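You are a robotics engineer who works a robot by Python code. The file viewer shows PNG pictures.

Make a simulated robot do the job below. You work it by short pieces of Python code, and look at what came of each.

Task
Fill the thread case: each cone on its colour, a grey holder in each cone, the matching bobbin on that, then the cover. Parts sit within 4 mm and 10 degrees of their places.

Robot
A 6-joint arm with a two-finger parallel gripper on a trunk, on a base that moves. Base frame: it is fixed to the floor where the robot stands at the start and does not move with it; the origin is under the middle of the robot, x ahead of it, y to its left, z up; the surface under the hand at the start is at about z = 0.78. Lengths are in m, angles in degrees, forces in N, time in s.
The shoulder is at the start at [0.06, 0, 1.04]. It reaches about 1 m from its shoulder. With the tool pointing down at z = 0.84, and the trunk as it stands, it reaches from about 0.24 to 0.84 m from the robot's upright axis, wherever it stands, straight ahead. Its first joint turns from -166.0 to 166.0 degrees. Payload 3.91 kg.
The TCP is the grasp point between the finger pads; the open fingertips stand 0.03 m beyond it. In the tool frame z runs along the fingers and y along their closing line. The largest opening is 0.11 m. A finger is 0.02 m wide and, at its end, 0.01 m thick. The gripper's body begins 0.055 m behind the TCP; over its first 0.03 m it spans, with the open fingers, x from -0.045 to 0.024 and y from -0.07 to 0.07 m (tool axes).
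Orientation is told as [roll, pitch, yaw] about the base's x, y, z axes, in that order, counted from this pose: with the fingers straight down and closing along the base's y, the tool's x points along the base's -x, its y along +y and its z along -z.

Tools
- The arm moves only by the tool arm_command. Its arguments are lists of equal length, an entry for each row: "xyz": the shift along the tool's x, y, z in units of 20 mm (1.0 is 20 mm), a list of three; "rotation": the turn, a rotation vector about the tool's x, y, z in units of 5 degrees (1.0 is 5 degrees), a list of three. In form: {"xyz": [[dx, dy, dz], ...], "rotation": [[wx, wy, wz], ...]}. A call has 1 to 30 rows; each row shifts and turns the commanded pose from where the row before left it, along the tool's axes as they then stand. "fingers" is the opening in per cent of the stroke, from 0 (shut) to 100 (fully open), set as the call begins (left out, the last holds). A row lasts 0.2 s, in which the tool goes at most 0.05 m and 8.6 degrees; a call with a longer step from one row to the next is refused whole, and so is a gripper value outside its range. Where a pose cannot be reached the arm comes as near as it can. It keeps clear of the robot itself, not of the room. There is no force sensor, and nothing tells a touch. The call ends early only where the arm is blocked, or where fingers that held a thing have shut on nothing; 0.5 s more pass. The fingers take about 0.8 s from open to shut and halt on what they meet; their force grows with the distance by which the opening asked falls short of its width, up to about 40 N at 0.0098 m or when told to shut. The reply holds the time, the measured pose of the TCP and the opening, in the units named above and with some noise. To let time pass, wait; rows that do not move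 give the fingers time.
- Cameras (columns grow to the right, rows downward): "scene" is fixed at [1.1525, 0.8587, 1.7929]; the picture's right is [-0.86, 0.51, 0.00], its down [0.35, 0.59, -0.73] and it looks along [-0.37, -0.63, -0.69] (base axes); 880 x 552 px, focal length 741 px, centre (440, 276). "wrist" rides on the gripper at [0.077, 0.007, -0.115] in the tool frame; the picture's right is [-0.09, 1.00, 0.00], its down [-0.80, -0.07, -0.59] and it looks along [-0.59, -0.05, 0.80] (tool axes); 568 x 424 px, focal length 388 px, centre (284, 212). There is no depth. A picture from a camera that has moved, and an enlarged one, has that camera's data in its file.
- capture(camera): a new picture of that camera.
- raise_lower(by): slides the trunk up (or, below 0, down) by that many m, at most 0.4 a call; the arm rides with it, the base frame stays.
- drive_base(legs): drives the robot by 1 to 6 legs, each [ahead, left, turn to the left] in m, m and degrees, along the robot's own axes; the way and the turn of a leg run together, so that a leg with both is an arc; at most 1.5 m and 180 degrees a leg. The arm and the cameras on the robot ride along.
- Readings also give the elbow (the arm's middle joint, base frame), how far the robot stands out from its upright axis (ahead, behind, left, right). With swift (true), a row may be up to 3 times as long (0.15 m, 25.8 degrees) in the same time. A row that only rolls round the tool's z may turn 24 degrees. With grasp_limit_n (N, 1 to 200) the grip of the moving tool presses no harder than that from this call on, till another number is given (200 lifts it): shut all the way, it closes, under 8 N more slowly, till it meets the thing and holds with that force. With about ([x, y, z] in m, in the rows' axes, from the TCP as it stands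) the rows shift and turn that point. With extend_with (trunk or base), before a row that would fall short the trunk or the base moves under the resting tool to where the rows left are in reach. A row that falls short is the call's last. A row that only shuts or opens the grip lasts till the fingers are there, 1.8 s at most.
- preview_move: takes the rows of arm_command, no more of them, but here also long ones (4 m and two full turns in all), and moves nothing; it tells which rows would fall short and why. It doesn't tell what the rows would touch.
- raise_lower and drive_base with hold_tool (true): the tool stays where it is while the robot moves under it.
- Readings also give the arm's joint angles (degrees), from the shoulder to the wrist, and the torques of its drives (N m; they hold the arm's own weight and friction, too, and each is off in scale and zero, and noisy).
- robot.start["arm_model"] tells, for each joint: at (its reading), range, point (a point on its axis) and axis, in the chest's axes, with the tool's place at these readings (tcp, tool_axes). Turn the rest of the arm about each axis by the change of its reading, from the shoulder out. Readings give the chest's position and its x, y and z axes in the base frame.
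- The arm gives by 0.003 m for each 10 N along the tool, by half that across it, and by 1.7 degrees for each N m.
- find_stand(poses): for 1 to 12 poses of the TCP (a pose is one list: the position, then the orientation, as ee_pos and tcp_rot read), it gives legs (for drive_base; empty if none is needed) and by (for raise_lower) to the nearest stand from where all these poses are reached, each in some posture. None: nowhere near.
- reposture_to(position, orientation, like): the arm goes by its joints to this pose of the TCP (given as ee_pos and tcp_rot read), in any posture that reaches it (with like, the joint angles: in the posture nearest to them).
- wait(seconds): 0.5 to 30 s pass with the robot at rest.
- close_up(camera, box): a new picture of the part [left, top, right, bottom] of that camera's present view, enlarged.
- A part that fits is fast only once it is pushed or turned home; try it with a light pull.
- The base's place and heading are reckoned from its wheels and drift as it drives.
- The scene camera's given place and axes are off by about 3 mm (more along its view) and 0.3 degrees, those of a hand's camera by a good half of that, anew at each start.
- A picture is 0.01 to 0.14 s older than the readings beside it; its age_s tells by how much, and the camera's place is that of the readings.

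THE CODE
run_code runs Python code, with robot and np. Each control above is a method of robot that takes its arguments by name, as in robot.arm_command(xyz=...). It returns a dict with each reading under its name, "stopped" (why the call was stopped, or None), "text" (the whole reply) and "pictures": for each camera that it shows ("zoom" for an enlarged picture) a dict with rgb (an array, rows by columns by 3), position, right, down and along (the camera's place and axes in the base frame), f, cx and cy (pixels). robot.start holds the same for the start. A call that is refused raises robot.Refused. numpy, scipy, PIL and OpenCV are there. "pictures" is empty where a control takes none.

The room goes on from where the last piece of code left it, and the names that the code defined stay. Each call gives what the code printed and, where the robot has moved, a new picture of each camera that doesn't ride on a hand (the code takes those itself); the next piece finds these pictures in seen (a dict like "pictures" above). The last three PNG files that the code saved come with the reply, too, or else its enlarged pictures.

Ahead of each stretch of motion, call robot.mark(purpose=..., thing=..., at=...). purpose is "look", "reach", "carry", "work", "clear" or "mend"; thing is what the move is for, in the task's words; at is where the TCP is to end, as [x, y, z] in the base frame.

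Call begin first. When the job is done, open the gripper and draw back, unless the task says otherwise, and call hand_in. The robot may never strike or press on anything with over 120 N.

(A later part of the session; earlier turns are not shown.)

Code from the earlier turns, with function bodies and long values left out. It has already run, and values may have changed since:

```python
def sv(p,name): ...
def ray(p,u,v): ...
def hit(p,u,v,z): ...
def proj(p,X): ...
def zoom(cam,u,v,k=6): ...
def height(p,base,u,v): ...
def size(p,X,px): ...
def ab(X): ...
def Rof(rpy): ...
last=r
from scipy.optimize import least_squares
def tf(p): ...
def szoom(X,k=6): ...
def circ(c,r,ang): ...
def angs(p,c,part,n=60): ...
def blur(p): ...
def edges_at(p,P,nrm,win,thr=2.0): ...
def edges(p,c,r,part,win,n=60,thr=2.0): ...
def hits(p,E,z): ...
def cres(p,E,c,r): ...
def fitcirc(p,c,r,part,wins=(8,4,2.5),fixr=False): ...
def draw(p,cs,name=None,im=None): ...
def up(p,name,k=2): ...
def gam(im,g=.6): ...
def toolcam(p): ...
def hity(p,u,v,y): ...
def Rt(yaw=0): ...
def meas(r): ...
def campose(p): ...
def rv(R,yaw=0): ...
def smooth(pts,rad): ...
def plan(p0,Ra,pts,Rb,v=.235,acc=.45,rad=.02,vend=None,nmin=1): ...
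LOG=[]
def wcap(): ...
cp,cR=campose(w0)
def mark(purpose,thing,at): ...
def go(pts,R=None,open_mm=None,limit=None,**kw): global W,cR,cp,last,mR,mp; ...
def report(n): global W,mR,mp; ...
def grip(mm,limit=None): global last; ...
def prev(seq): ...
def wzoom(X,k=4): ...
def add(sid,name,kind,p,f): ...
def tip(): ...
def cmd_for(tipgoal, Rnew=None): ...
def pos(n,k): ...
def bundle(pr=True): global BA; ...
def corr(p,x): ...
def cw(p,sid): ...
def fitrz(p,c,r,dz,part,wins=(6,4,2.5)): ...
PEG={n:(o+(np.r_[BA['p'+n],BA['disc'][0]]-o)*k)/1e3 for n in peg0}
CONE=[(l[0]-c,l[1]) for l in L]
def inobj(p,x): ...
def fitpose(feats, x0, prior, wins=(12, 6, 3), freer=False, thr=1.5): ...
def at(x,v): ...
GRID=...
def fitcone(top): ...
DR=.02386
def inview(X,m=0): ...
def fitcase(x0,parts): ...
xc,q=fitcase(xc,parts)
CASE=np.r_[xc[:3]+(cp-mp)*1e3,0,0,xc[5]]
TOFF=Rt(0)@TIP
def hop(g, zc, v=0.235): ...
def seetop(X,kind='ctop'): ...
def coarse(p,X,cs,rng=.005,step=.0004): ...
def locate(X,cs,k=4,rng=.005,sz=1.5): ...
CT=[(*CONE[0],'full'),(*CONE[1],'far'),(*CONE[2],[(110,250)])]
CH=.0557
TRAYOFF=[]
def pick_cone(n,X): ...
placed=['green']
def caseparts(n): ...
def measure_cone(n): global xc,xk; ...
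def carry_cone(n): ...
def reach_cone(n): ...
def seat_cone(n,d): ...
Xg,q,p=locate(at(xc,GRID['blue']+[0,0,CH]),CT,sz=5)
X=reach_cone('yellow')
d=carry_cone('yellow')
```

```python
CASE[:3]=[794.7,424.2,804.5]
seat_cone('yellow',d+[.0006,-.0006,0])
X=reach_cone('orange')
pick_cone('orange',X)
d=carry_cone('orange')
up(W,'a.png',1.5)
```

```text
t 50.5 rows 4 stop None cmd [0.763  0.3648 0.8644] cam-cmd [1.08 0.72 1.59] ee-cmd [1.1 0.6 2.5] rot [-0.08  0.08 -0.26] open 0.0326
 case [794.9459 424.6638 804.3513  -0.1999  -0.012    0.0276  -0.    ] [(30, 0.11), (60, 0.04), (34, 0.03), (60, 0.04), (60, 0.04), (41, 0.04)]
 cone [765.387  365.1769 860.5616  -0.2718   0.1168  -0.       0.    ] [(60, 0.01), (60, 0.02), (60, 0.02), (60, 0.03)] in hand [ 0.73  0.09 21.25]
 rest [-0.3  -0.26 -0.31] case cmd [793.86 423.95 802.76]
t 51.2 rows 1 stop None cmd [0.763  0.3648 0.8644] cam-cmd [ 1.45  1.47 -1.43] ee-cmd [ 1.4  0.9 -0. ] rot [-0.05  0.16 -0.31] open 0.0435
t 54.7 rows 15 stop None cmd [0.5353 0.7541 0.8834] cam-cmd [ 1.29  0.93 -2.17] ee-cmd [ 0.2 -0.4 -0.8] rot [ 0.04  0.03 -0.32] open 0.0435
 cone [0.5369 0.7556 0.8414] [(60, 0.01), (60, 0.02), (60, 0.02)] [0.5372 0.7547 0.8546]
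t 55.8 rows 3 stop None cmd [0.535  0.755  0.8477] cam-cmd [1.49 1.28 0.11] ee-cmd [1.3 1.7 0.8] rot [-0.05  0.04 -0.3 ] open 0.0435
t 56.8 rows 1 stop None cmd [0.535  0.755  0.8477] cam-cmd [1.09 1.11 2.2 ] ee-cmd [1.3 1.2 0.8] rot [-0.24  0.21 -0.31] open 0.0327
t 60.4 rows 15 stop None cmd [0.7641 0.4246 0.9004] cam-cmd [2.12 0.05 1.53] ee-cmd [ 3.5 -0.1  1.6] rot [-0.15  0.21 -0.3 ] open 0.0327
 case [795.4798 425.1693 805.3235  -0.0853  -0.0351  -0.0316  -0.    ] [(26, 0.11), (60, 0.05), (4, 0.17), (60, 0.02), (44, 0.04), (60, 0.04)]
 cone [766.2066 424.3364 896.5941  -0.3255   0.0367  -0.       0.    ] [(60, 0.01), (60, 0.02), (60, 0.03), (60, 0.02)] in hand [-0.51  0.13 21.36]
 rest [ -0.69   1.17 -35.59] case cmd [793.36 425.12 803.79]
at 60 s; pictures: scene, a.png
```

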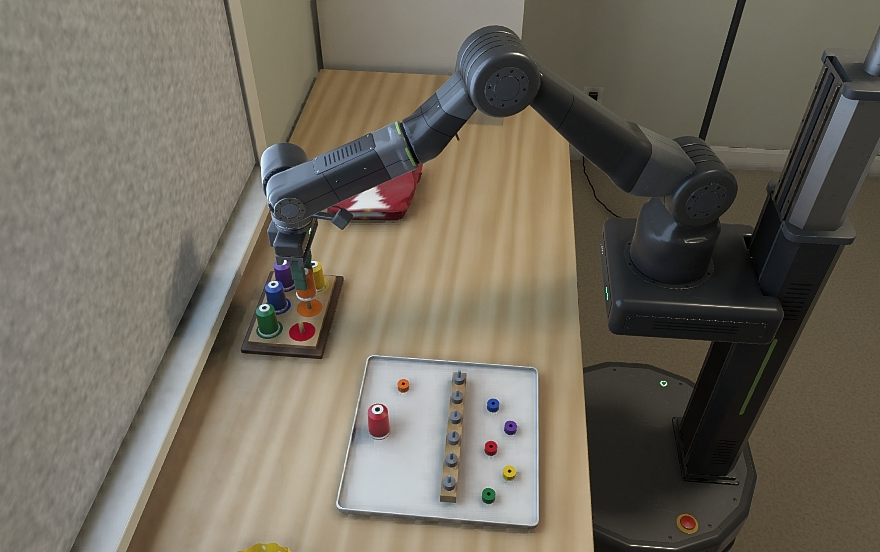

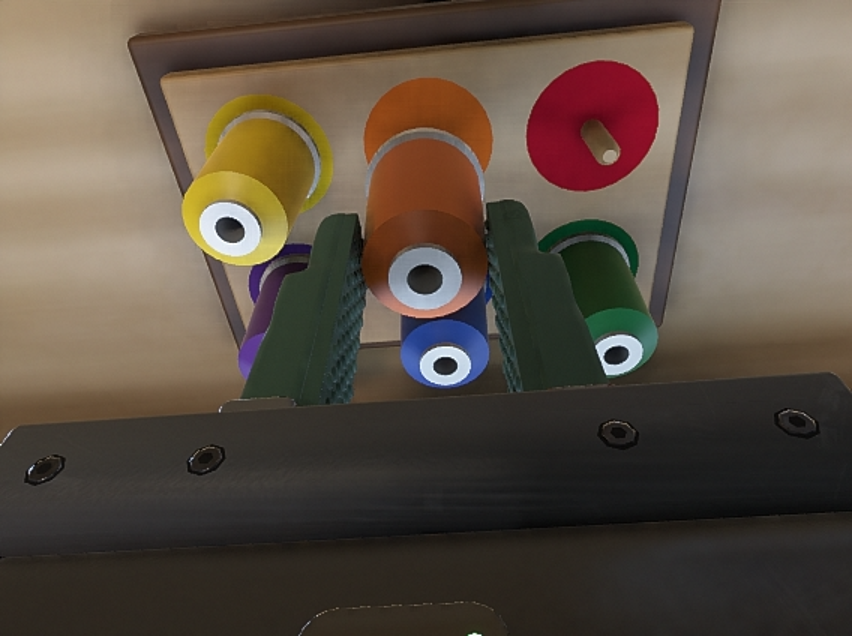

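```python
BOARD=[(inobj(wzoom(at(xc,[a,b,-.003]),4),xc)) for a,b in[(-.063,-.093),(-.063,.093)]]
seat_cone('orange',d+[.0004,-.0009,0])
X=reach_cone('red')
pick_cone('red',X)
d=carry_cone('red');assert np.linalg.norm(d[:2])<.004
seat_cone('red',d+[.0004,-.0007,0])
up(W,'a.png',1.5)
up(np.hstack([b['rgb'] for b in BOARD]),'b.png',1)
```

```text
t 61.5 rows 4 stop None cmd [0.7638 0.4249 0.8636] cam-cmd [0.95 0.28 1.84] ee-cmd [1.5 0.3 3.5] rot [-0.03  0.04 -0.33] open 0.0327
 case [795.2283 425.1528 804.1975  -0.0976  -0.0636  -0.0605  -0.    ] [(16, 0.12), (60, 0.05), (27, 0.08), (60, 0.03), (34, 0.03), (60, 0.04)]
 cone [764.7357 424.8483 860.1636  -0.1701  -0.1721  -0.       0.    ] [(60, 0.01), (60, 0.02), (60, 0.02), (60, 0.03)] in hand [-0.61  0.08 21.41]
 rest [ 0.33  0.5  -0.3 ] case cmd [794.28 424.87 802.35]
t 62.4 rows 1 stop None cmd [0.7638 0.4249 0.8636] cam-cmd [ 1.41  0.44 -0.04] ee-cmd [ 1.8 -1.   0.7] rot [-0.05  0.25 -0.29] open 0.0439
t 65.1 rows 12 stop None cmd [0.597  0.67   0.8822] cam-cmd [ 0.23  1.07 -1.49] ee-cmd [0.3 2.1 0.6] rot [-0.15  0.19 -0.36] open 0.0439
 cone [0.5977 0.6694 0.8412] [(60, 0.01), (60, 0.01), (60, 0.02)] [0.5978 0.6706 0.8541]
t 66.1 rows 3 stop None cmd [0.597  0.6687 0.8469] cam-cmd [ 2.35  2.17 -2.15] ee-cmd [ 1.   1.  -0.1] rot [-0.1   0.16 -0.38] open 0.0439
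t 67.1 rows 1 stop None cmd [0.597  0.6687 0.8469] cam-cmd [ 1.21  1.44 -2.21] ee-cmd [ 0.8  0.5 -0.1] rot [-0.2   0.43 -0.35] open 0.0326
t 70.0 rows 12 stop None cmd [0.7642 0.4846 0.9004] cam-cmd [1.92 2.39 0.32] ee-cmd [2.1 2.3 1.5] rot [-0.22  0.3  -0.2 ] open 0.0326
 case [796.1176 425.242  804.1867  -0.0748   0.0029   0.0572  -0.    ] [(60, 0.03), (60, 0.04), (30, 0.08), (60, 0.03), (3, 0.1), (60, 0.03)]
 cone [765.6212 486.6361 897.1774  -0.1918  -0.0037  -0.       0.    ] [(60, 0.01), (60, 0.02), (60, 0.03), (60, 0.03)] in hand [-0.93  0.12 23.15]
 rest [  0.43  -1.24 -37.37] case cmd [794.2  422.86 803.86]
t 71.1 rows 4 stop None cmd [0.765  0.4827 0.8618] cam-cmd [-0.05  3.31  2.03] ee-cmd [0.7 2.1 3.1] rot [-0.11  0.34 -0.27] open 0.0326
 case [794.3922 426.0474 804.4196  -0.1354   0.0605  -0.0298  -0.    ] [(54, 0.06), (54, 0.04), (19, 0.09), (60, 0.04), (30, 0.09), (60, 0.04)]
 cone [764.4525 485.6397 860.4251  -0.0847   0.0356   0.      -0.    ] [(60, 0.01), (60, 0.02), (60, 0.02), (60, 0.02)] in hand [-0.95  0.08 23.27]
 rest [ 0.01  0.51 -0.42] case cmd [794.44 422.73 802.39]
t 72.2 rows 1 stop None cmd [0.765  0.4827 0.8618] cam-cmd [0.44 1.64 0.05] ee-cmd [ 1.6  0.7 -0.3] rot [-0.19  0.4  -0.26] open 0.0437
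at 72 s; pictures: scene, a.png, b.png
```

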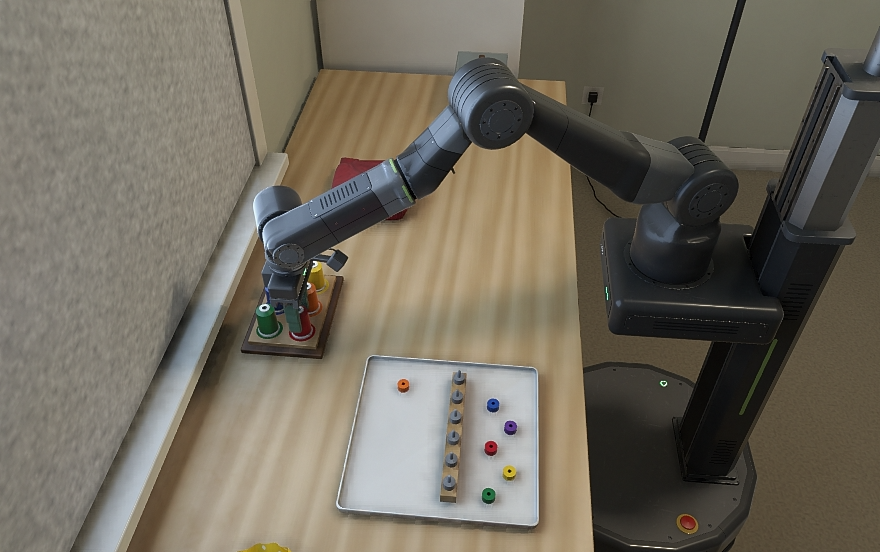

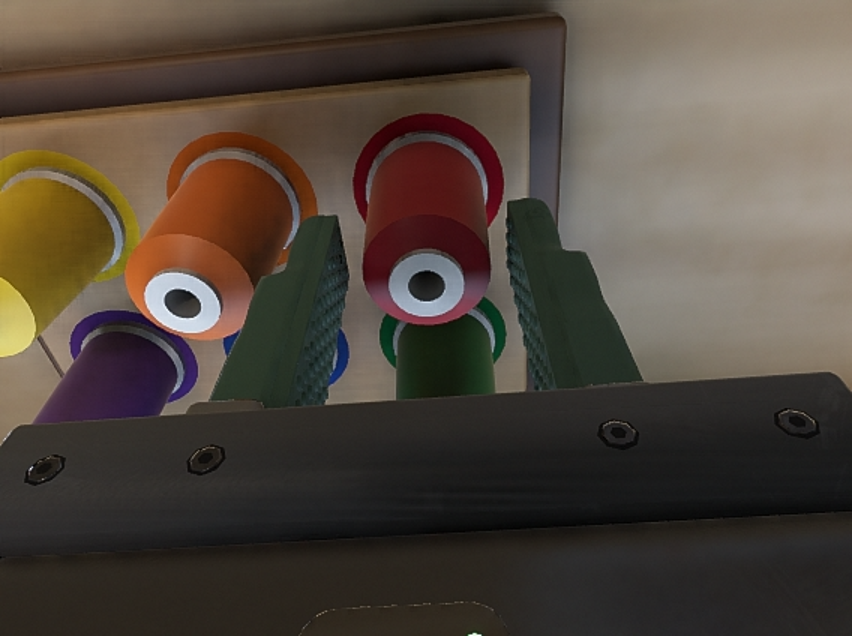

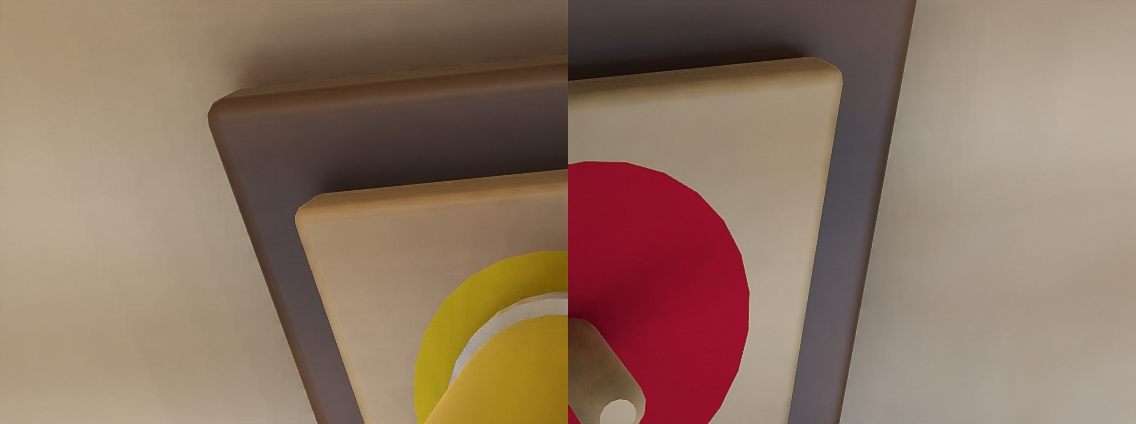

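```python
print([(np.round(a,3),np.round(b*1e3,1)) for a,b in TRAYOFF])
TO=np.array([-.0003,-.0012,.001])
c=pos('h0','htop');g=c-TOFF+TO+[0,0,.020]
mark('reach','grey holder',g-[0,0,.0275])
def hop(g,zc,v=.235,open_mm=None,r0=(.02,.04)):
    zc=max(zc,g[2]+.008)
    go([np.r_[cp[:2],zc],np.r_[g[:2],zc],g],rad=[r0,(.05,min(.02,zc-g[2]))],v=v,open_mm=open_mm)
def back(g,rise,open_mm=None):
    # from the case to the tray: rise clear, then glide down to g
    zc=cp[2]+rise;u=g[:2]-cp[:2];L=np.linalg.norm(u);m=cp[:2]+u*min(.16/L,.6)
    go([np.r_[cp[:2],zc],np.r_[m,zc],np.r_[g[:2],g[2]+.02],g],rad=[(.018,.035),.06,(.04,.018)],open_mm=open_mm)
back(g,.045,38)
HT=[(np.zeros(3),.0095,[(60,150),(210,300)])]
X,q,p=locate(c,HT,k=5,sz=3);print(c,X,q,tip())
up(draw(p,[(X,.0095),(X+[0,0,.016],.0015),(X-[0,0,.010],.0095),(X,.0026)]),'a.png',2)
up(W,'b.png',1.5);sv(szoom(np.array([.796,.433,.82])),'c.png')
```

```text
[(array([0.536, 0.671, 0.842]), array([ 1.1, -1.7,  1.9])), (array([0.427, 0.748, 0.842]), array([-0.1, -1.1, -0.4])), (array([0.598, 0.756, 0.842]), array([ 0. , -2.1,  2.6])), (array([0.536, 0.756, 0.842]), array([-0.3, -1.2,  1.4])), (array([0.598, 0.671, 0.842]), array([-0.4, -2.5,  0.5]))]
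t 74.9 rows 11 stop None cmd [0.4751 0.5702 0.8629] cam-cmd [ 0.38  1.51 -1.99] ee-cmd [ 0.1  1.4 -0.2] rot [-0.27  0.4  -0.32] open 0.0388
[0.476  0.5711 0.8152] [0.4765 0.5694 0.8142] [(60, 0.02)] [0.4759 0.5712 0.8342]
at 75 s; pictures: scene, a.png, b.png, c.png
```

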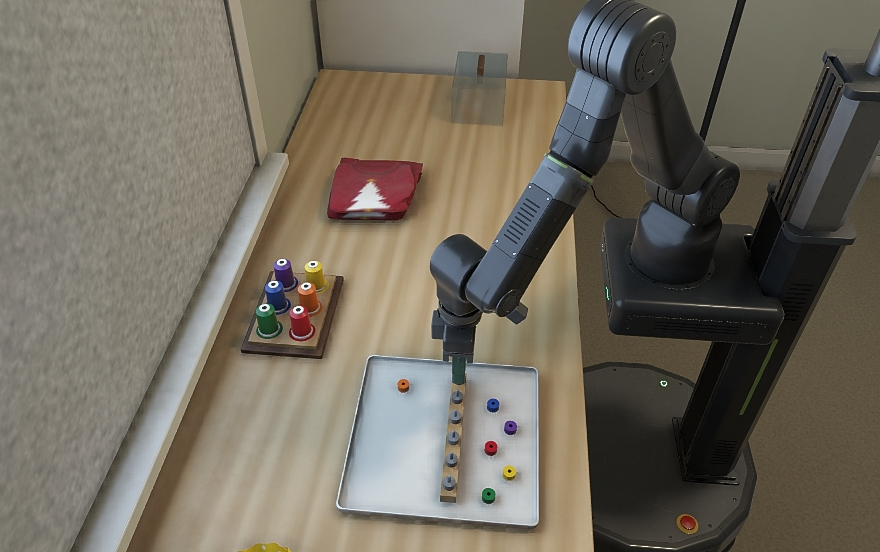

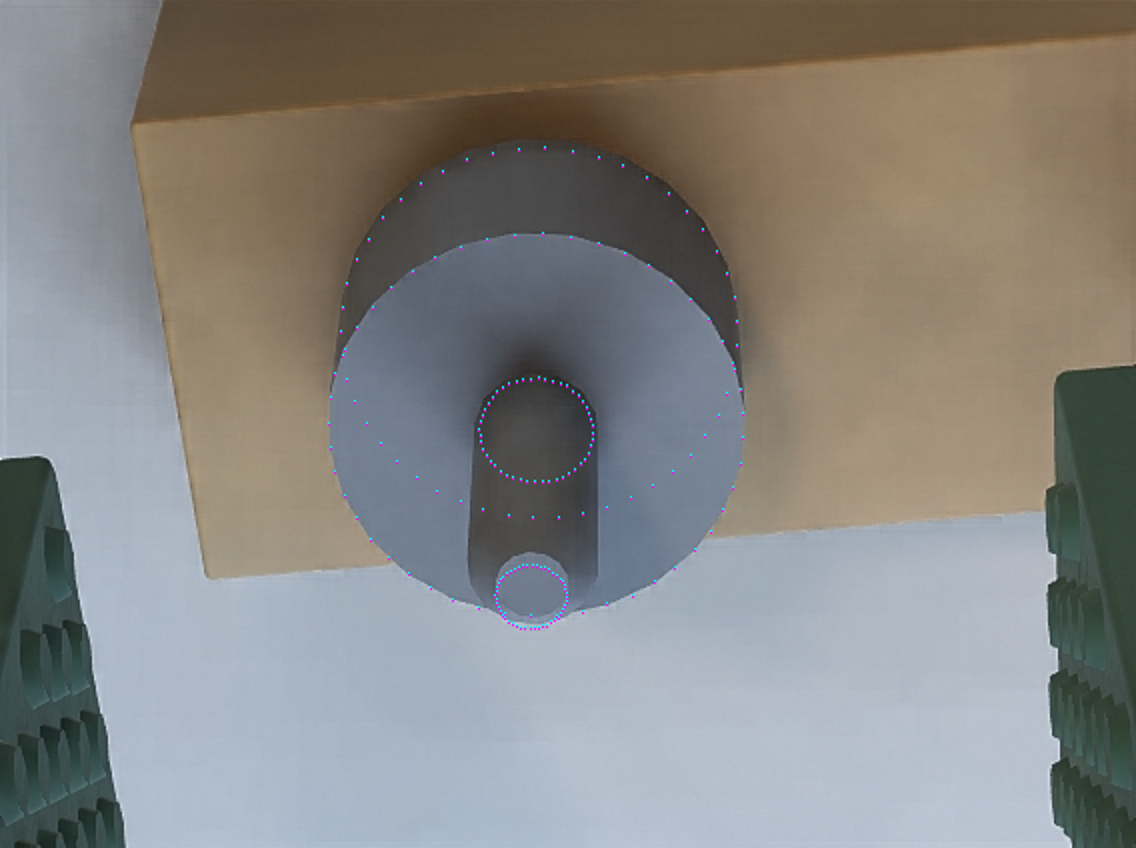

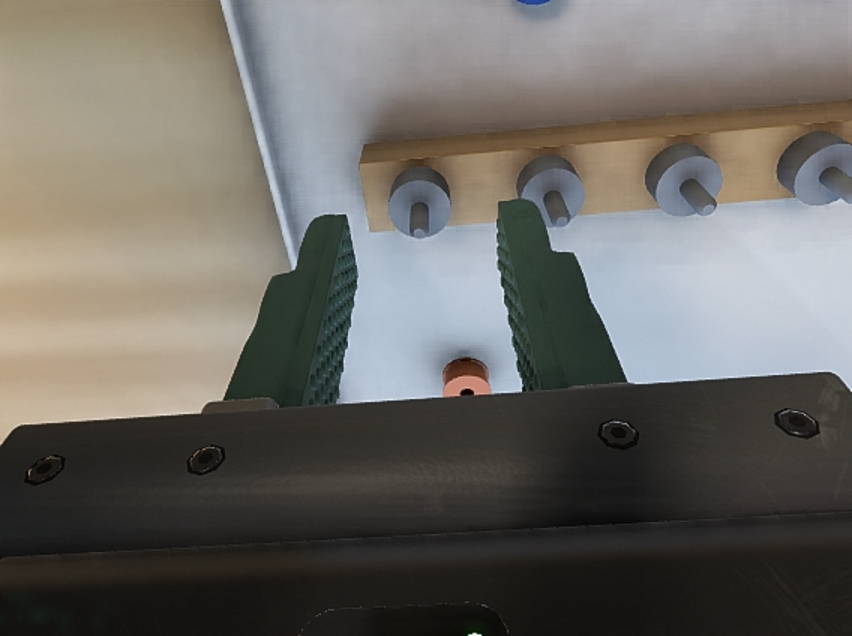

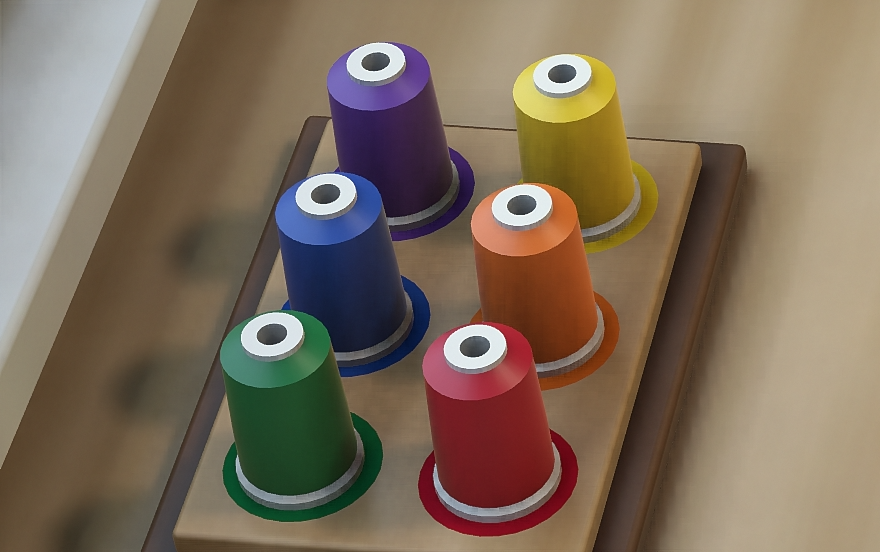

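```python
def fitz(p,c,r,dz,part,wins=(8,4,2.5)):
    for w in wins:
        E=edges(p,c+[0,0,dz],r,part,w,thr=1)
        s=least_squares(lambda x:cres(p,E,c+[0,0,x[0]/1e3],r),[dz*1e3],loss='cauchy',f_scale=.1);dz=s.x[0]/1e3
    return r,dz,np.median(abs(s.fun)),len(E)
f1=fitz(p,X,.0095,-.011,'near');f2=fitrz(p,X,.0015,.015,'full');f3=fitcirc(p,X,.00275,'near');print(f1,f2,f3)
HOL=[(np.zeros(3),.0095,[(-60,60),(115,150),(210,245)]),(np.array([0,0,f1[1]]),.0095,[(-60,60)]),(np.array([0,0,f2[1]]),f2[0],'full')]
HT=[(np.zeros(3),.0095,[(-150,0),(0,150)])]+HOL[1:]
HB=-f1[1]
ps=cs_=corr(szoom(np.array([.796,.433,.82])),BA['s'])
tops={}
for n in GRID:
    X0=coarse(ps,PEG[n]+[0,0,.0559],CT[:2]);tops[n]=fitcirc(ps,X0,.009,'far',wins=(4,3))[0];print(n,np.round((tops[n]-PEG[n])*1e3,2))
g=cmd_for(X-[0,0,.008]);mark('reach','grey holder',g)
go([[g[0],g[1],cp[2]-.008],g],rad=.008,open_mm=30,v=.06)
X,q,p=locate(X,HT,k=5,sz=3);print(X,q,(X-tip())*1e3)
assert abs((X-tip())[1])<.0012
grip(0,20)
def fitheld(X,M,k=5):
    p=wzoom(X,k);X=coarse(p,X,M[:1],.004,.0003);F=[(p,)+tuple(c) for c in M]
    x,q=fitpose(F[:1],list(X*1e3)+[0,0,0],[5,5,3,.01,.01,.001],wins=(10,5))
    x,q=fitpose(F,x[:6],[5,5,5,3,3,.001],wins=(8,4,3))
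    return x,q,p
xh,q,p=fitheld(tip()+[0,0,.008],HOL);print(xh,q,xh[:3]-tip()*1e3)
up(draw(inobj(p,xh),[c[:2] for c in HOL]),'a.png',1.5)
```

```text
(0.0095, np.float64(-0.01101597980764953), np.float64(0.021679235311706027), 60) (np.float64(0.0016886765502733404), np.float64(0.015368787346516189), np.float64(0.04347691954821868), 46) (array([0.4765, 0.5694, 0.8142]), np.float64(0.002795348180835348), np.float64(0.02377471690394057), 54)
purple [-0.39  0.53 55.9 ]
yellow [ 0.37  0.17 55.9 ]
blue [-0.09  0.65 55.9 ]
orange [-0.27 -0.54 55.9 ]
green [ 0.39  0.38 55.9 ]
red [ 0.06 -0.52 55.9 ]
t 76.0 rows 3 stop None cmd [0.4757 0.5684 0.8349] cam-cmd [-0.55 -0.2  -0.47] ee-cmd [0.1 0.7 0. ] rot [-0.17  0.24 -0.28] open 0.0298
[0.4761 0.5697 0.8147] [(59, 0.02), (60, 0.02), (44, 0.07)] [0.3814 1.9516 6.982 ]
Traceback (most recent call last):
  File "code25", line 18, in <module>
    assert abs((X-tip())[1])<.0012
           ^^^^^^^^^^^^^^^^^^^^^^^
AssertionError
at 76 s; pictures: scene, 299_zoom.png, 302_zoom.png
```

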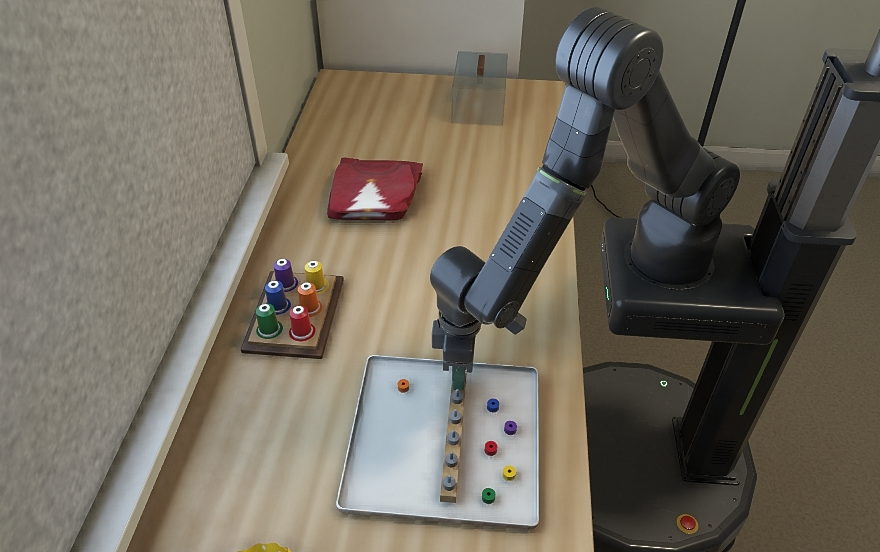

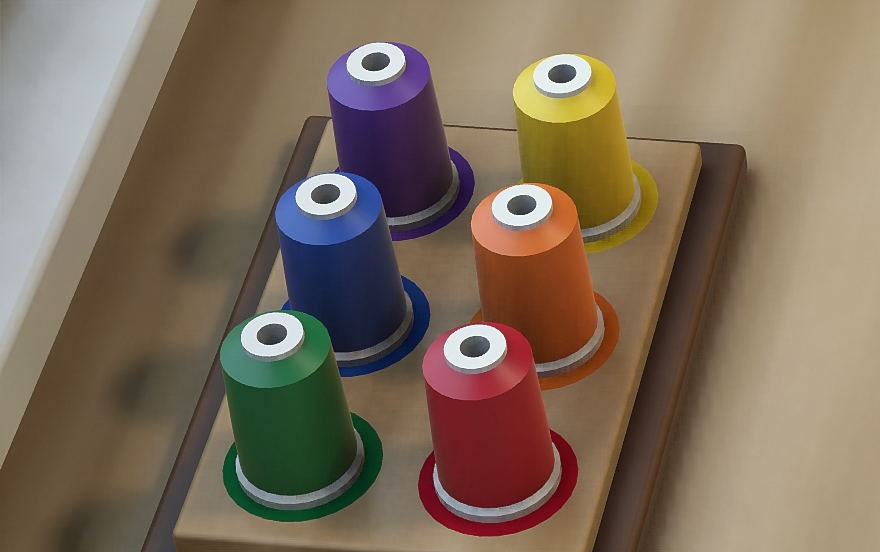

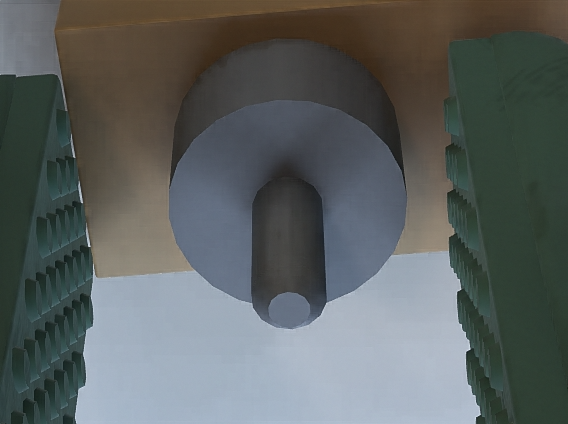

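```python
print(p['position'],W['position'])
W=wcap();mp,mR=campose(W);print(W['position'])
X,q,p=locate(X,HT,k=5,sz=3);print(X,q,(X-tip())*1e3)
AM=robot.start['arm_model']
for l in LOG[-14:]:print(np.round(l[0]*1e3,1),np.round((l[2]-l[0])*1e3,1),np.round((l[4]-l[0])*1e3,1),l[8],l[7][:4])
```

```text
[0.3985 0.5757 0.9499] [0.3985 0.5757 0.9499]
[0.3985 0.5757 0.9499]
[0.4761 0.5697 0.8146] [(60, 0.03), (60, 0.02), (45, 0.07)] [0.3987 1.9464 6.9568]
[535.3 754.1 883.4] [ 1.3  0.9 -2.2] [ 0.2 -0.4 -0.8] [-52.4, 58.8, 0.0, 59.8, 0.0, 61.4, 53.1] [-0.35, -38.81, 0.19, -6.82]
[535.  755.  847.7] [1.5 1.3 0.1] [1.3 1.7 0.8] [-52.5, 61.8, 0.0, 59.9, 0.0, 58.2, 53.1] [0.72, -38.42, 0.18, -5.56]
[535.  755.  847.7] [1.1 1.1 2.2] [1.3 1.2 0.8] [-52.5, 61.9, 0.0, 59.8, 0.1, 58.5, 53.0] [0.68, -38.79, 0.14, -5.37]
[764.1 424.6 900.4] [2.1 0.  1.5] [ 3.5 -0.1  1.6] [-16.8, 62.4, 0.0, 48.4, -0.1, 69.3, 17.5] [-0.49, -39.92, 0.38, -6.93]
[763.8 424.9 863.6] [1.  0.3 1.8] [1.5 0.3 3.5] [-16.9, 64.9, 0.0, 49.6, 0.0, 65.4, 17.4] [1.16, -36.76, 0.35, -5.83]
[763.8 424.9 863.6] [ 1.4  0.4 -0. ] [ 1.8 -1.   0.7] [-16.8, 65.1, 0.0, 49.6, 0.0, 65.5, 17.4] [0.33, -41.36, 0.34, -6.47]
[597.  670.  882.2] [ 0.2  1.1 -1.5] [0.3 2.1 0.6] [-43.2, 57.8, 0.0, 62.0, 0.0, 60.3, 43.8] [0.25, -37.95, 0.12, -5.79]
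[597.  668.7 846.9] [ 2.4  2.2 -2.2] [ 1.   1.  -0.1] [-43.1, 60.9, 0.0, 62.4, 0.1, 56.8, 43.7] [0.51, -38.3, 0.16, -5.88]
[597.  668.7 846.9] [ 1.2  1.4 -2.2] [ 0.8  0.5 -0.1] [-43.1, 60.9, 0.0, 62.4, 0.1, 57.0, 43.6] [0.7, -38.02, -0.23, -5.98]
[764.2 484.6 900.4] [1.9 2.4 0.3] [2.1 2.3 1.5] [-21.7, 64.4, 0.0, 44.1, -0.1, 71.7, 22.4] [0.17, -41.97, -0.02, -7.01]
[765.  482.7 861.8] [-0.   3.3  2. ] [0.7 2.1 3.1] [-21.5, 67.2, 0.0, 44.9, 0.0, 68.1, 22.1] [1.39, -37.03, -0.09, -5.93]
[765.  482.7 861.8] [0.4 1.6 0.1] [ 1.6  0.7 -0.3] [-21.5, 67.3, 0.0, 45.0, -0.1, 68.0, 22.1] [-0.24, -41.61, 0.0, -7.0]
[475.1 570.2 862.9] [ 0.4  1.5 -2. ] [ 0.1  1.4 -0.2] [-44.8, 45.8, 0.0, 94.0, 0.1, 40.6, 45.3] [0.94, -29.49, -0.29, -4.22]
[475.7 568.4 834.9] [-0.6 -0.2 -0.5] [0.1 0.7 0. ] [-44.4, 48.8, 0.0, 94.7, 0.2, 36.7, 44.8] [0.47, -29.12, 0.3, -3.07]
at 76 s; pictures: 305_zoom.png
```

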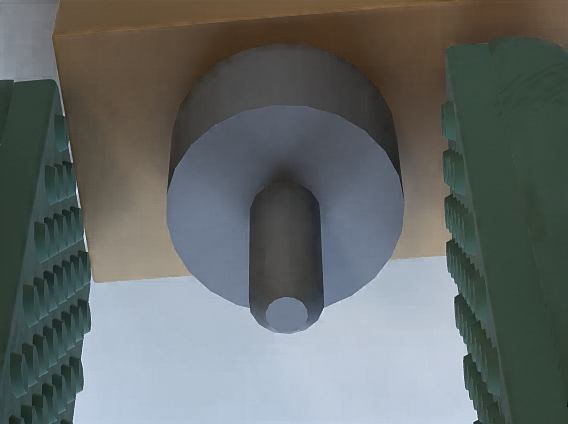

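```python
def close_shift(dy,limit=20):
    global cp,last
    d=np.array([0,dy,0]);last=robot.arm_command(xyz=[[float(x) for x in cR.T@d/.02],[0,0,0],[0,0,0]],rotation=[[0,0,0]]*3,fingers=0,grasp_limit_n=limit);cp=cp+d;report(3)
close_shift(.0013)
def fitheld(X,M,k=5):
    p=wzoom(X,k);X=coarse(p,X,M[:1],.004,.0003);F=[(p,)+tuple(c) for c in M]
    x,q=fitpose(F[:1],list(X*1e3)+[0,0,0],[5,5,3,.01,.01,.001],wins=(10,5))
    x,q=fitpose(F,x[:6],[5,5,5,3,3,.001],wins=(8,4,3))
    return x,q,p
xh,q,p=fitheld(tip()+[0,0,.007],HOL);print(xh,q,xh[:3]-tip()*1e3)
up(draw(inobj(p,xh),[c[:2] for c in HOL]),'a.png',1.5)
assert .015<last['opening']<.021
CASE[:3]=[794.5,424.2,804.0]
TOPS={n:GRID[n]+(tops[n]-PEG[n]) for n in GRID}
def carry(g,zc,lift=.03):
    go([np.r_[cp[:2],zc],np.r_[g[:2],zc],g],rad=[(zc-cp[2]-lift,.06),(.05,min(.018,(zc-g[2])*.55))],vend=(.022,.04))
g=at(CASE,TOPS['purple'])+[0,0,.028+HB]-(xh[:3]/1e3-mp)
mark('carry','grey holder',g-[0,0,.028]);carry(g,.948)
xh,q,p=fitheld(tip()+[0,0,.007],HOL);print(xh,q,xh[:3]-tip()*1e3)
X=at(CASE,TOPS['purple'])+mp-cp
p=wzoom(X+[0,0,.015],3.5);up(draw(p,[(X,.0044),(X,.009),(X+CONE[2][0],CONE[2][1])]),'b.png',2)
ps=corr(szoom(np.array([.826,.375,.88])),BA['s']);sv(ps,'c.png')
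```

```text
t 76.9 rows 3 stop None cmd [0.4757 0.5697 0.8349] cam-cmd [-0.19  0.47 -0.95] ee-cmd [ 0.5  1.  -0.6] rot [-0.34  0.39 -0.3 ] open 0.0179
[475.9059 569.6756 815.2382  -0.3307  -0.0751   0.      -0.    ] [(58, 0.02), (60, 0.02), (44, 0.05)] [-0.0595  0.0064  8.0251]
t 80.5 rows 16 stop None cmd [0.8237 0.3652 0.9176] cam-cmd [ 2.32 -0.71  2.69] ee-cmd [ 3.6 -0.   3.1] rot [-0.26  0.34 -0.21] open 0.0178
[826.3625 364.0569 901.6667  -0.2247  -0.2053   0.      -0.0001] [(60, 0.02), (60, 0.03), (52, 0.08)] [-0.0837  0.0434  8.0894]
at 81 s; pictures: scene, a.png, b.png, c.png
```

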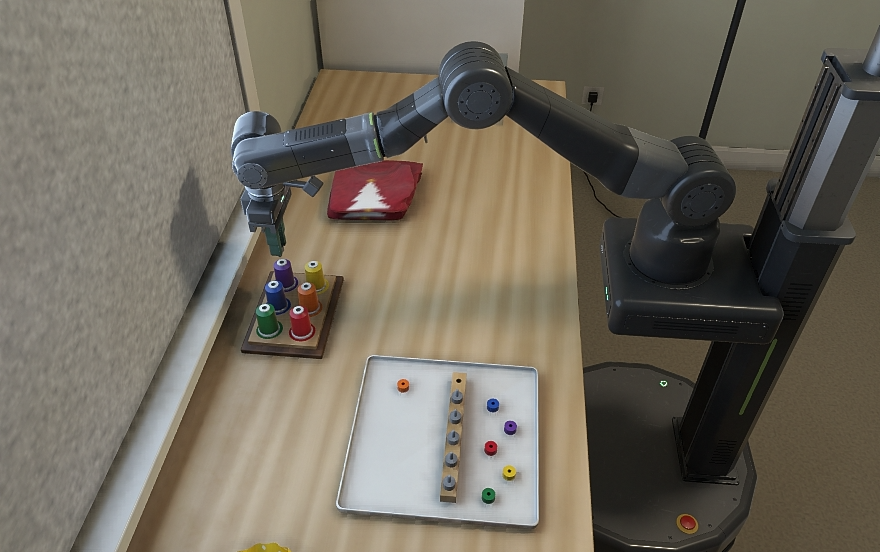

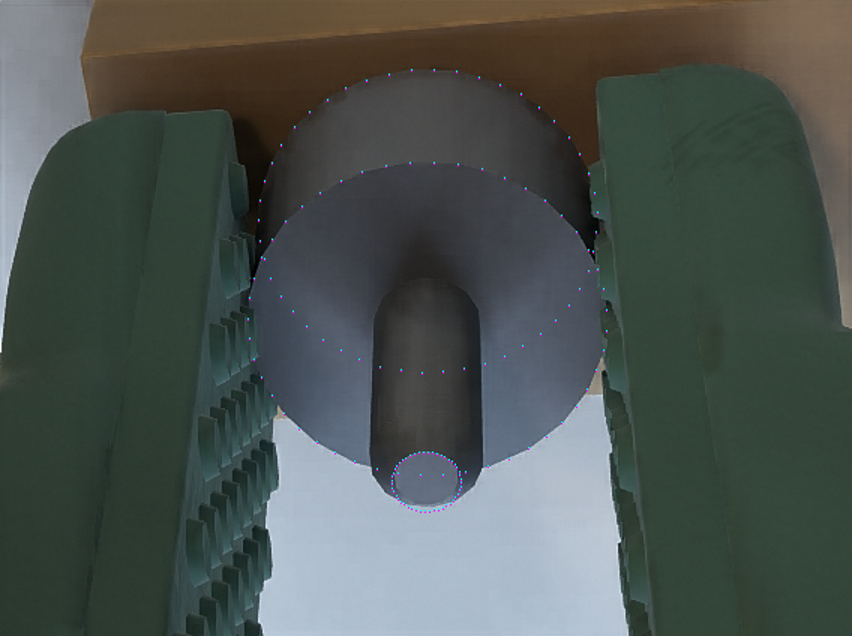

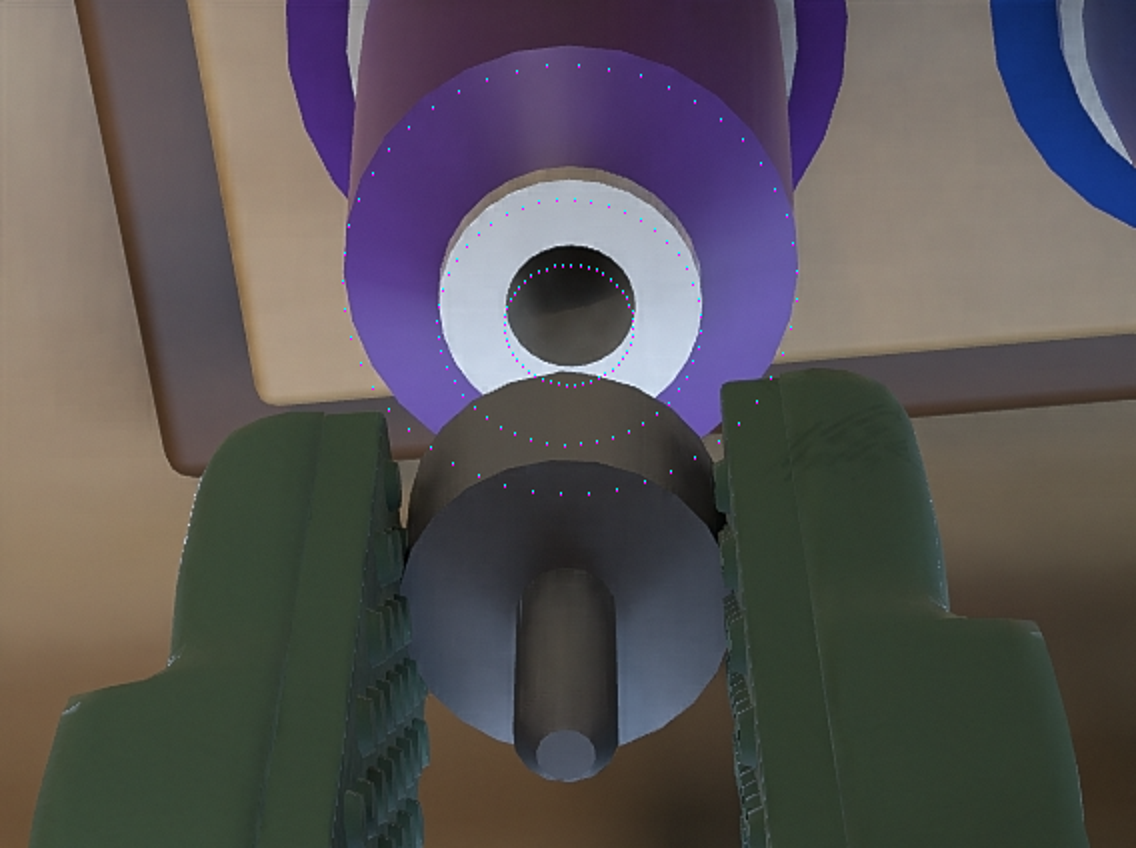

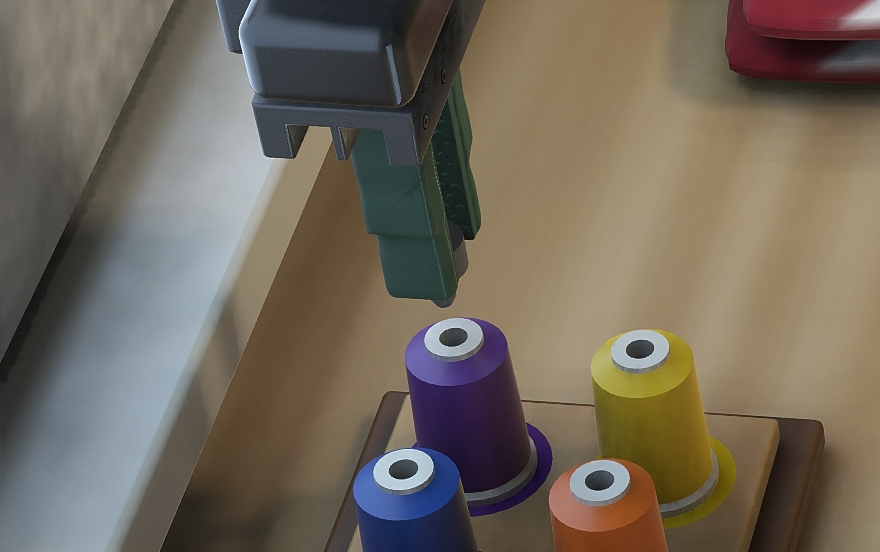

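```python
CN=[(*CONE[2],[(-120,0),(0,120)]),(*CONE[1],[(55,105),(255,305)]),(*CONE[0],[(-75,75)])]
def measure_holder(n,M=CN):
    global xh,XT,pT
    xh,q,p=fitheld(tip()+[0,0,.008],HOL)
    XT,q2,pT=locate(at(CASE,TOPS[n])+mp-cp,M,k=4,rng=.004,sz=4)
    d=XT-at(xh,[0,0,-HB]);dt=XT-at(xh,[0,0,-HB-.010])
    print(' held',np.round(xh[:3]-tip()*1e3,2),np.round(xh[3:5],2),q,q2,'rest',np.round(d*1e3,2),'stem',np.round(dt[:2]*1e3,2),'case cmd',np.round((XT+cp-mp-TOPS[n])*1e3,2))
    assert q[0][1]<.08 and q2[0][1]<.08 and np.linalg.norm(xh[3:5])<3
    return np.r_[dt[:2],d[2]]
d=measure_holder('purple');assert np.linalg.norm(d[:2])<.002
go([cp+[.6*d[0],.6*d[1],-.006],cp+d*[.6,.6,1]-[0,0,.0008]],v=.04,rad=.005)
d=measure_holder('purple',[(*CONE[2],[(-50,50),(150,210)])])
up(pT,'a.png',1.5);sv(szoom(np.array([.826,.375,.86])),'c.png');print(last['joint torques'],LOG[-2][7])
```

```text
held [-0.1   0.04  8.11] [-0.25 -0.22] [(60, 0.02), (60, 0.03), (51, 0.08)] [(59, 0.03), (57, 0.03), (60, 0.01)] rest [ -0.9    0.13 -29.12] stem [-0.94  0.18] case cmd [793.55 424.32 802.96]
t 81.8 rows 5 stop None cmd [0.8231 0.3653 0.8877] cam-cmd [0.91 1.17 1.54] ee-cmd [0.7 1.3 4. ] rot [-0.34  0.25 -0.31] open 0.0178
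 held [-0.12  0.05  8.11] [-0.27 -0.25] [(59, 0.02), (44, 0.04), (46, 0.06)] [(14, 0.14)] rest [ 3.44 -0.16  0.73] stem [ 3.39 -0.11] case cmd [797.35 424.1  802.89]
Traceback (most recent call last):
  File "code28", line 13, in <module>
    d=measure_holder('purple',[(*CONE[2],[(-50,50),(150,210)])])
  File "code28", line 9, in measure_holder
    assert q[0][1]<.08 and q2[0][1]<.08 and np.linalg.norm(xh[3:5])<3
           ^^^^^^^^^^^^^^^^^^^^^^^^^^^^^^^^^^^^^^^^^^^^^^^^^^^^^^^^^^
AssertionError
at 82 s; pictures: scene, 316_zoom.png, 319_zoom.png, 320_zoom.png
```

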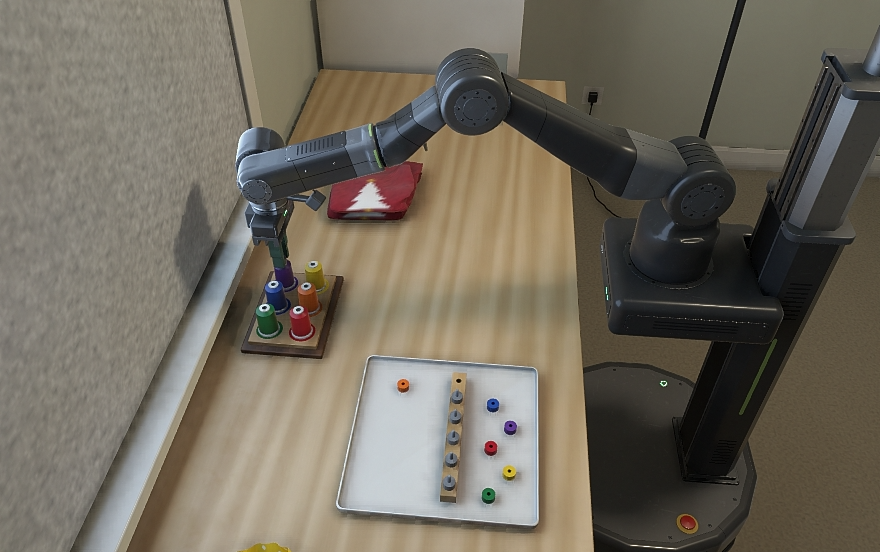

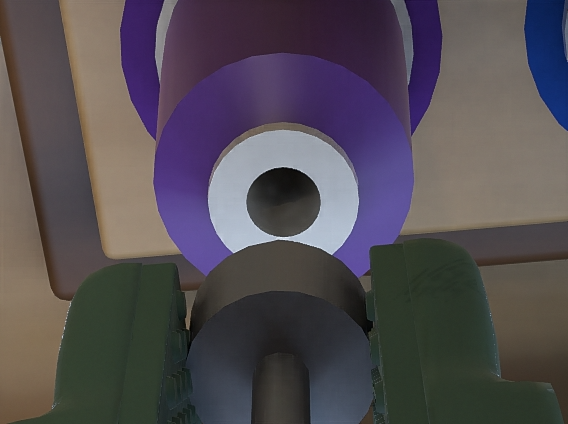

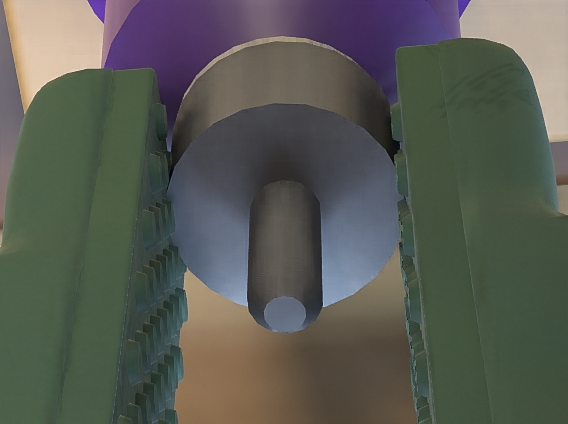

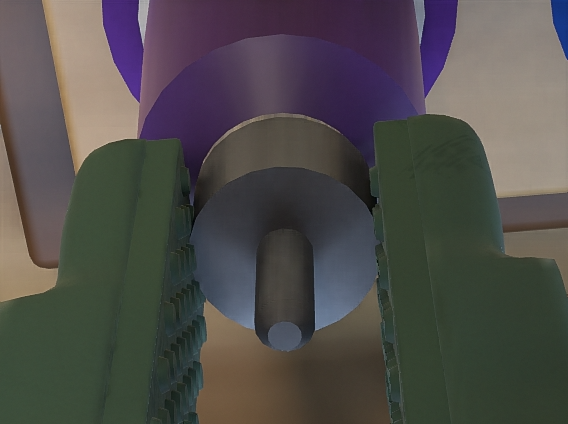

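```python
def fitstack(n):
    x0=np.r_[CASE[:3]+(mp-cp)*1e3-[0,0,1.2],0,0,CASE[5]];F=[]
    for m in GRID:
        d=GRID[m]-GRID[n]
        if abs(d[0])>.01:continue
        X=at(x0,GRID[m])
        if inview(X,0):F.append((wzoom(X,3.2),GRID[m],DR,[(-70,70)]))
        X=at(x0,TOPS[m])
        if m!=n and inview(X,0):
            p=wzoom(X,3.2);F.append((p,TOPS[m]+CONE[2][0],CONE[2][1],[(-60,150)] if d[1]>0 else [(-150,60)]))
    return fitpose(F,x0,[3,3,3,.2,.2,.3],wins=(12,7,4,3))
def seated(n,M,dz,hz):
    global xh,xc,pH
    xh,q,pH=fitheld(tip()+[0,0,hz],M);xc,q2=fitstack(n)
    d=at(xc,TOPS[n]+[0,0,dz])-xh[:3]/1e3
    print(' held',np.round(xh[:3]-tip()*1e3,2),np.round(xh[3:5],2),q,q2,'rest',np.round(d*1e3,2),'case cmd',np.round((at(xc,TOPS[n])+cp-mp-TOPS[n])*1e3,2),last['joint torques'][:4])
    return d
d=seated('purple',HOL,HB,.008)
assert abs(d[2])<.0012
mark('clear','grey holder',cp+[0,0,.035]);grip(30)
d=seated('purple',HOL,HB,.008)
TO=np.array([0.,-.0017,.0005])
def reach_holder(i):
    global TG
    c=pos('h%d'%i,'htop');g=c-TOFF+TO+[0,0,.019];TG=g-[0,0,.0275]
    mark('reach','grey holder',TG);back(g,.038)
    X,q,p=locate(c,HT,k=5,sz=3);print(' holder',np.round((X-tip())*1e3,2),q);assert q[0][1]<.08
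    return X
def pick_holder(X):
    global xh
    g=cmd_for(X-[0,0,.0085]);g=TG+.4*(g-TG)
    go([[g[0],g[1],cp[2]-.008],g],rad=.008,v=.06)
    X,q,p=locate(X,HT,k=5,sz=3);e=X-tip();print(' at grip',np.round(e*1e3,2),q)
    assert abs(e[1])<.003 and abs(e[0])<.004 and .005<e[2]<.0112
    if abs(e[1])>.0009:close_shift(.6*e[1])
    else:grip(0,20)
    xh,q,p=fitheld(tip()+[e[0],0,e[2]],HOL);print(' held',np.round(xh[:3]-tip()*1e3,2),np.round(xh[3:5],2),q);assert .015<last['opening']<.021
def carry_holder(n):
    g=at(CASE,TOPS[n])+[0,0,.021+HB]-(xh[:3]/1e3-mp)
    mark('carry','grey holder',g-[0,0,.023]);carry(g,.946)
    return measure_holder(n)
CN=[(*CONE[2],[(-100,0),(0,100)]),(*CONE[1],[(50,90),(270,310)]),(*CONE[0],[(-60,60)])]
CASE[:3]=[794.2,424.2,804.0]
X=reach_holder(1);pick_holder(X);d=carry_holder('blue')
up(draw(pT,[(XT+c[0],c[1]) for c in CN]),'a.png',1.5);sv(szoom(np.array([.826,.42,.86])),'c.png')
```

```text
held [-0.15  0.05  8.15] [-0.28 -0.24] [(60, 0.02), (46, 0.05), (44, 0.05)] [(60, 0.03), (60, 0.04), (60, 0.04), (60, 0.04)] rest [ 0.75 -0.75 -0.47] case cmd [794.59 423.54 801.73] [-0.86, -42.32, 0.11, -6.96]
t 83.1 rows 1 stop None cmd [0.8231 0.3653 0.8877] cam-cmd [0.58 1.18 1.11] ee-cmd [0.4 1.5 3.6] rot [-0.36  0.28 -0.3 ] open 0.0295
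 held [ 0.87 -0.59  8.25] [-0.19 -0.16] [(60, 0.02), (50, 0.02), (47, 0.07)] [(60, 0.04), (60, 0.04), (60, 0.03), (60, 0.04)] rest [ 0.03 -0.23 -0.07] case cmd [794.87 423.41 802.24] [0.2, -44.03, 0.05, -7.11]
t 86.4 rows 14 stop None cmd [0.4754 0.6097 0.8614] cam-cmd [-1.44  0.53 -0.43] ee-cmd [ 0.1  1.1 -0.4] rot [ 0.01  0.25 -0.29] open 0.0295
 holder [  0.73  -0.22 -19.26] [(60, 0.03), (60, 0.02), (47, 0.04)]
t 87.4 rows 3 stop None cmd [0.4757 0.6096 0.8338] cam-cmd [ 0.8   1.26 -1.15] ee-cmd [-0.1  1.1 -0.2] rot [-0.07  0.2  -0.25] open 0.0295
 at grip [-0.12 -0.37  8.25] [(60, 0.03), (60, 0.02), (41, 0.06)]
t 88.7 rows 1 stop None cmd [0.4757 0.6096 0.8338] cam-cmd [ 0.35  1.24 -0.77] ee-cmd [0.1 1.2 0.2] rot [-0.31  0.38 -0.13] open 0.0178
 held [-0.7   0.05  8.23] [-0.33 -0.01] [(59, 0.02), (60, 0.02), (43, 0.05)]
t 92.4 rows 16 stop None cmd [0.8244 0.4253 0.9104] cam-cmd [0.59 2.03 0.35] ee-cmd [1.2 1.1 2.6] rot [-0.11  0.27 -0.18] open 0.0178
 held [-0.71  0.02  8.24] [-0.09 -0.2 ] [(60, 0.02), (60, 0.02), (46, 0.06)] [(53, 0.03), (54, 0.03), (60, 0.01)] rest [  0.12  -0.46 -21.49] stem [ 0.09 -0.45] case cmd [794.4  423.75 803.52]
at 92 s; pictures: scene, a.png, c.png
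```

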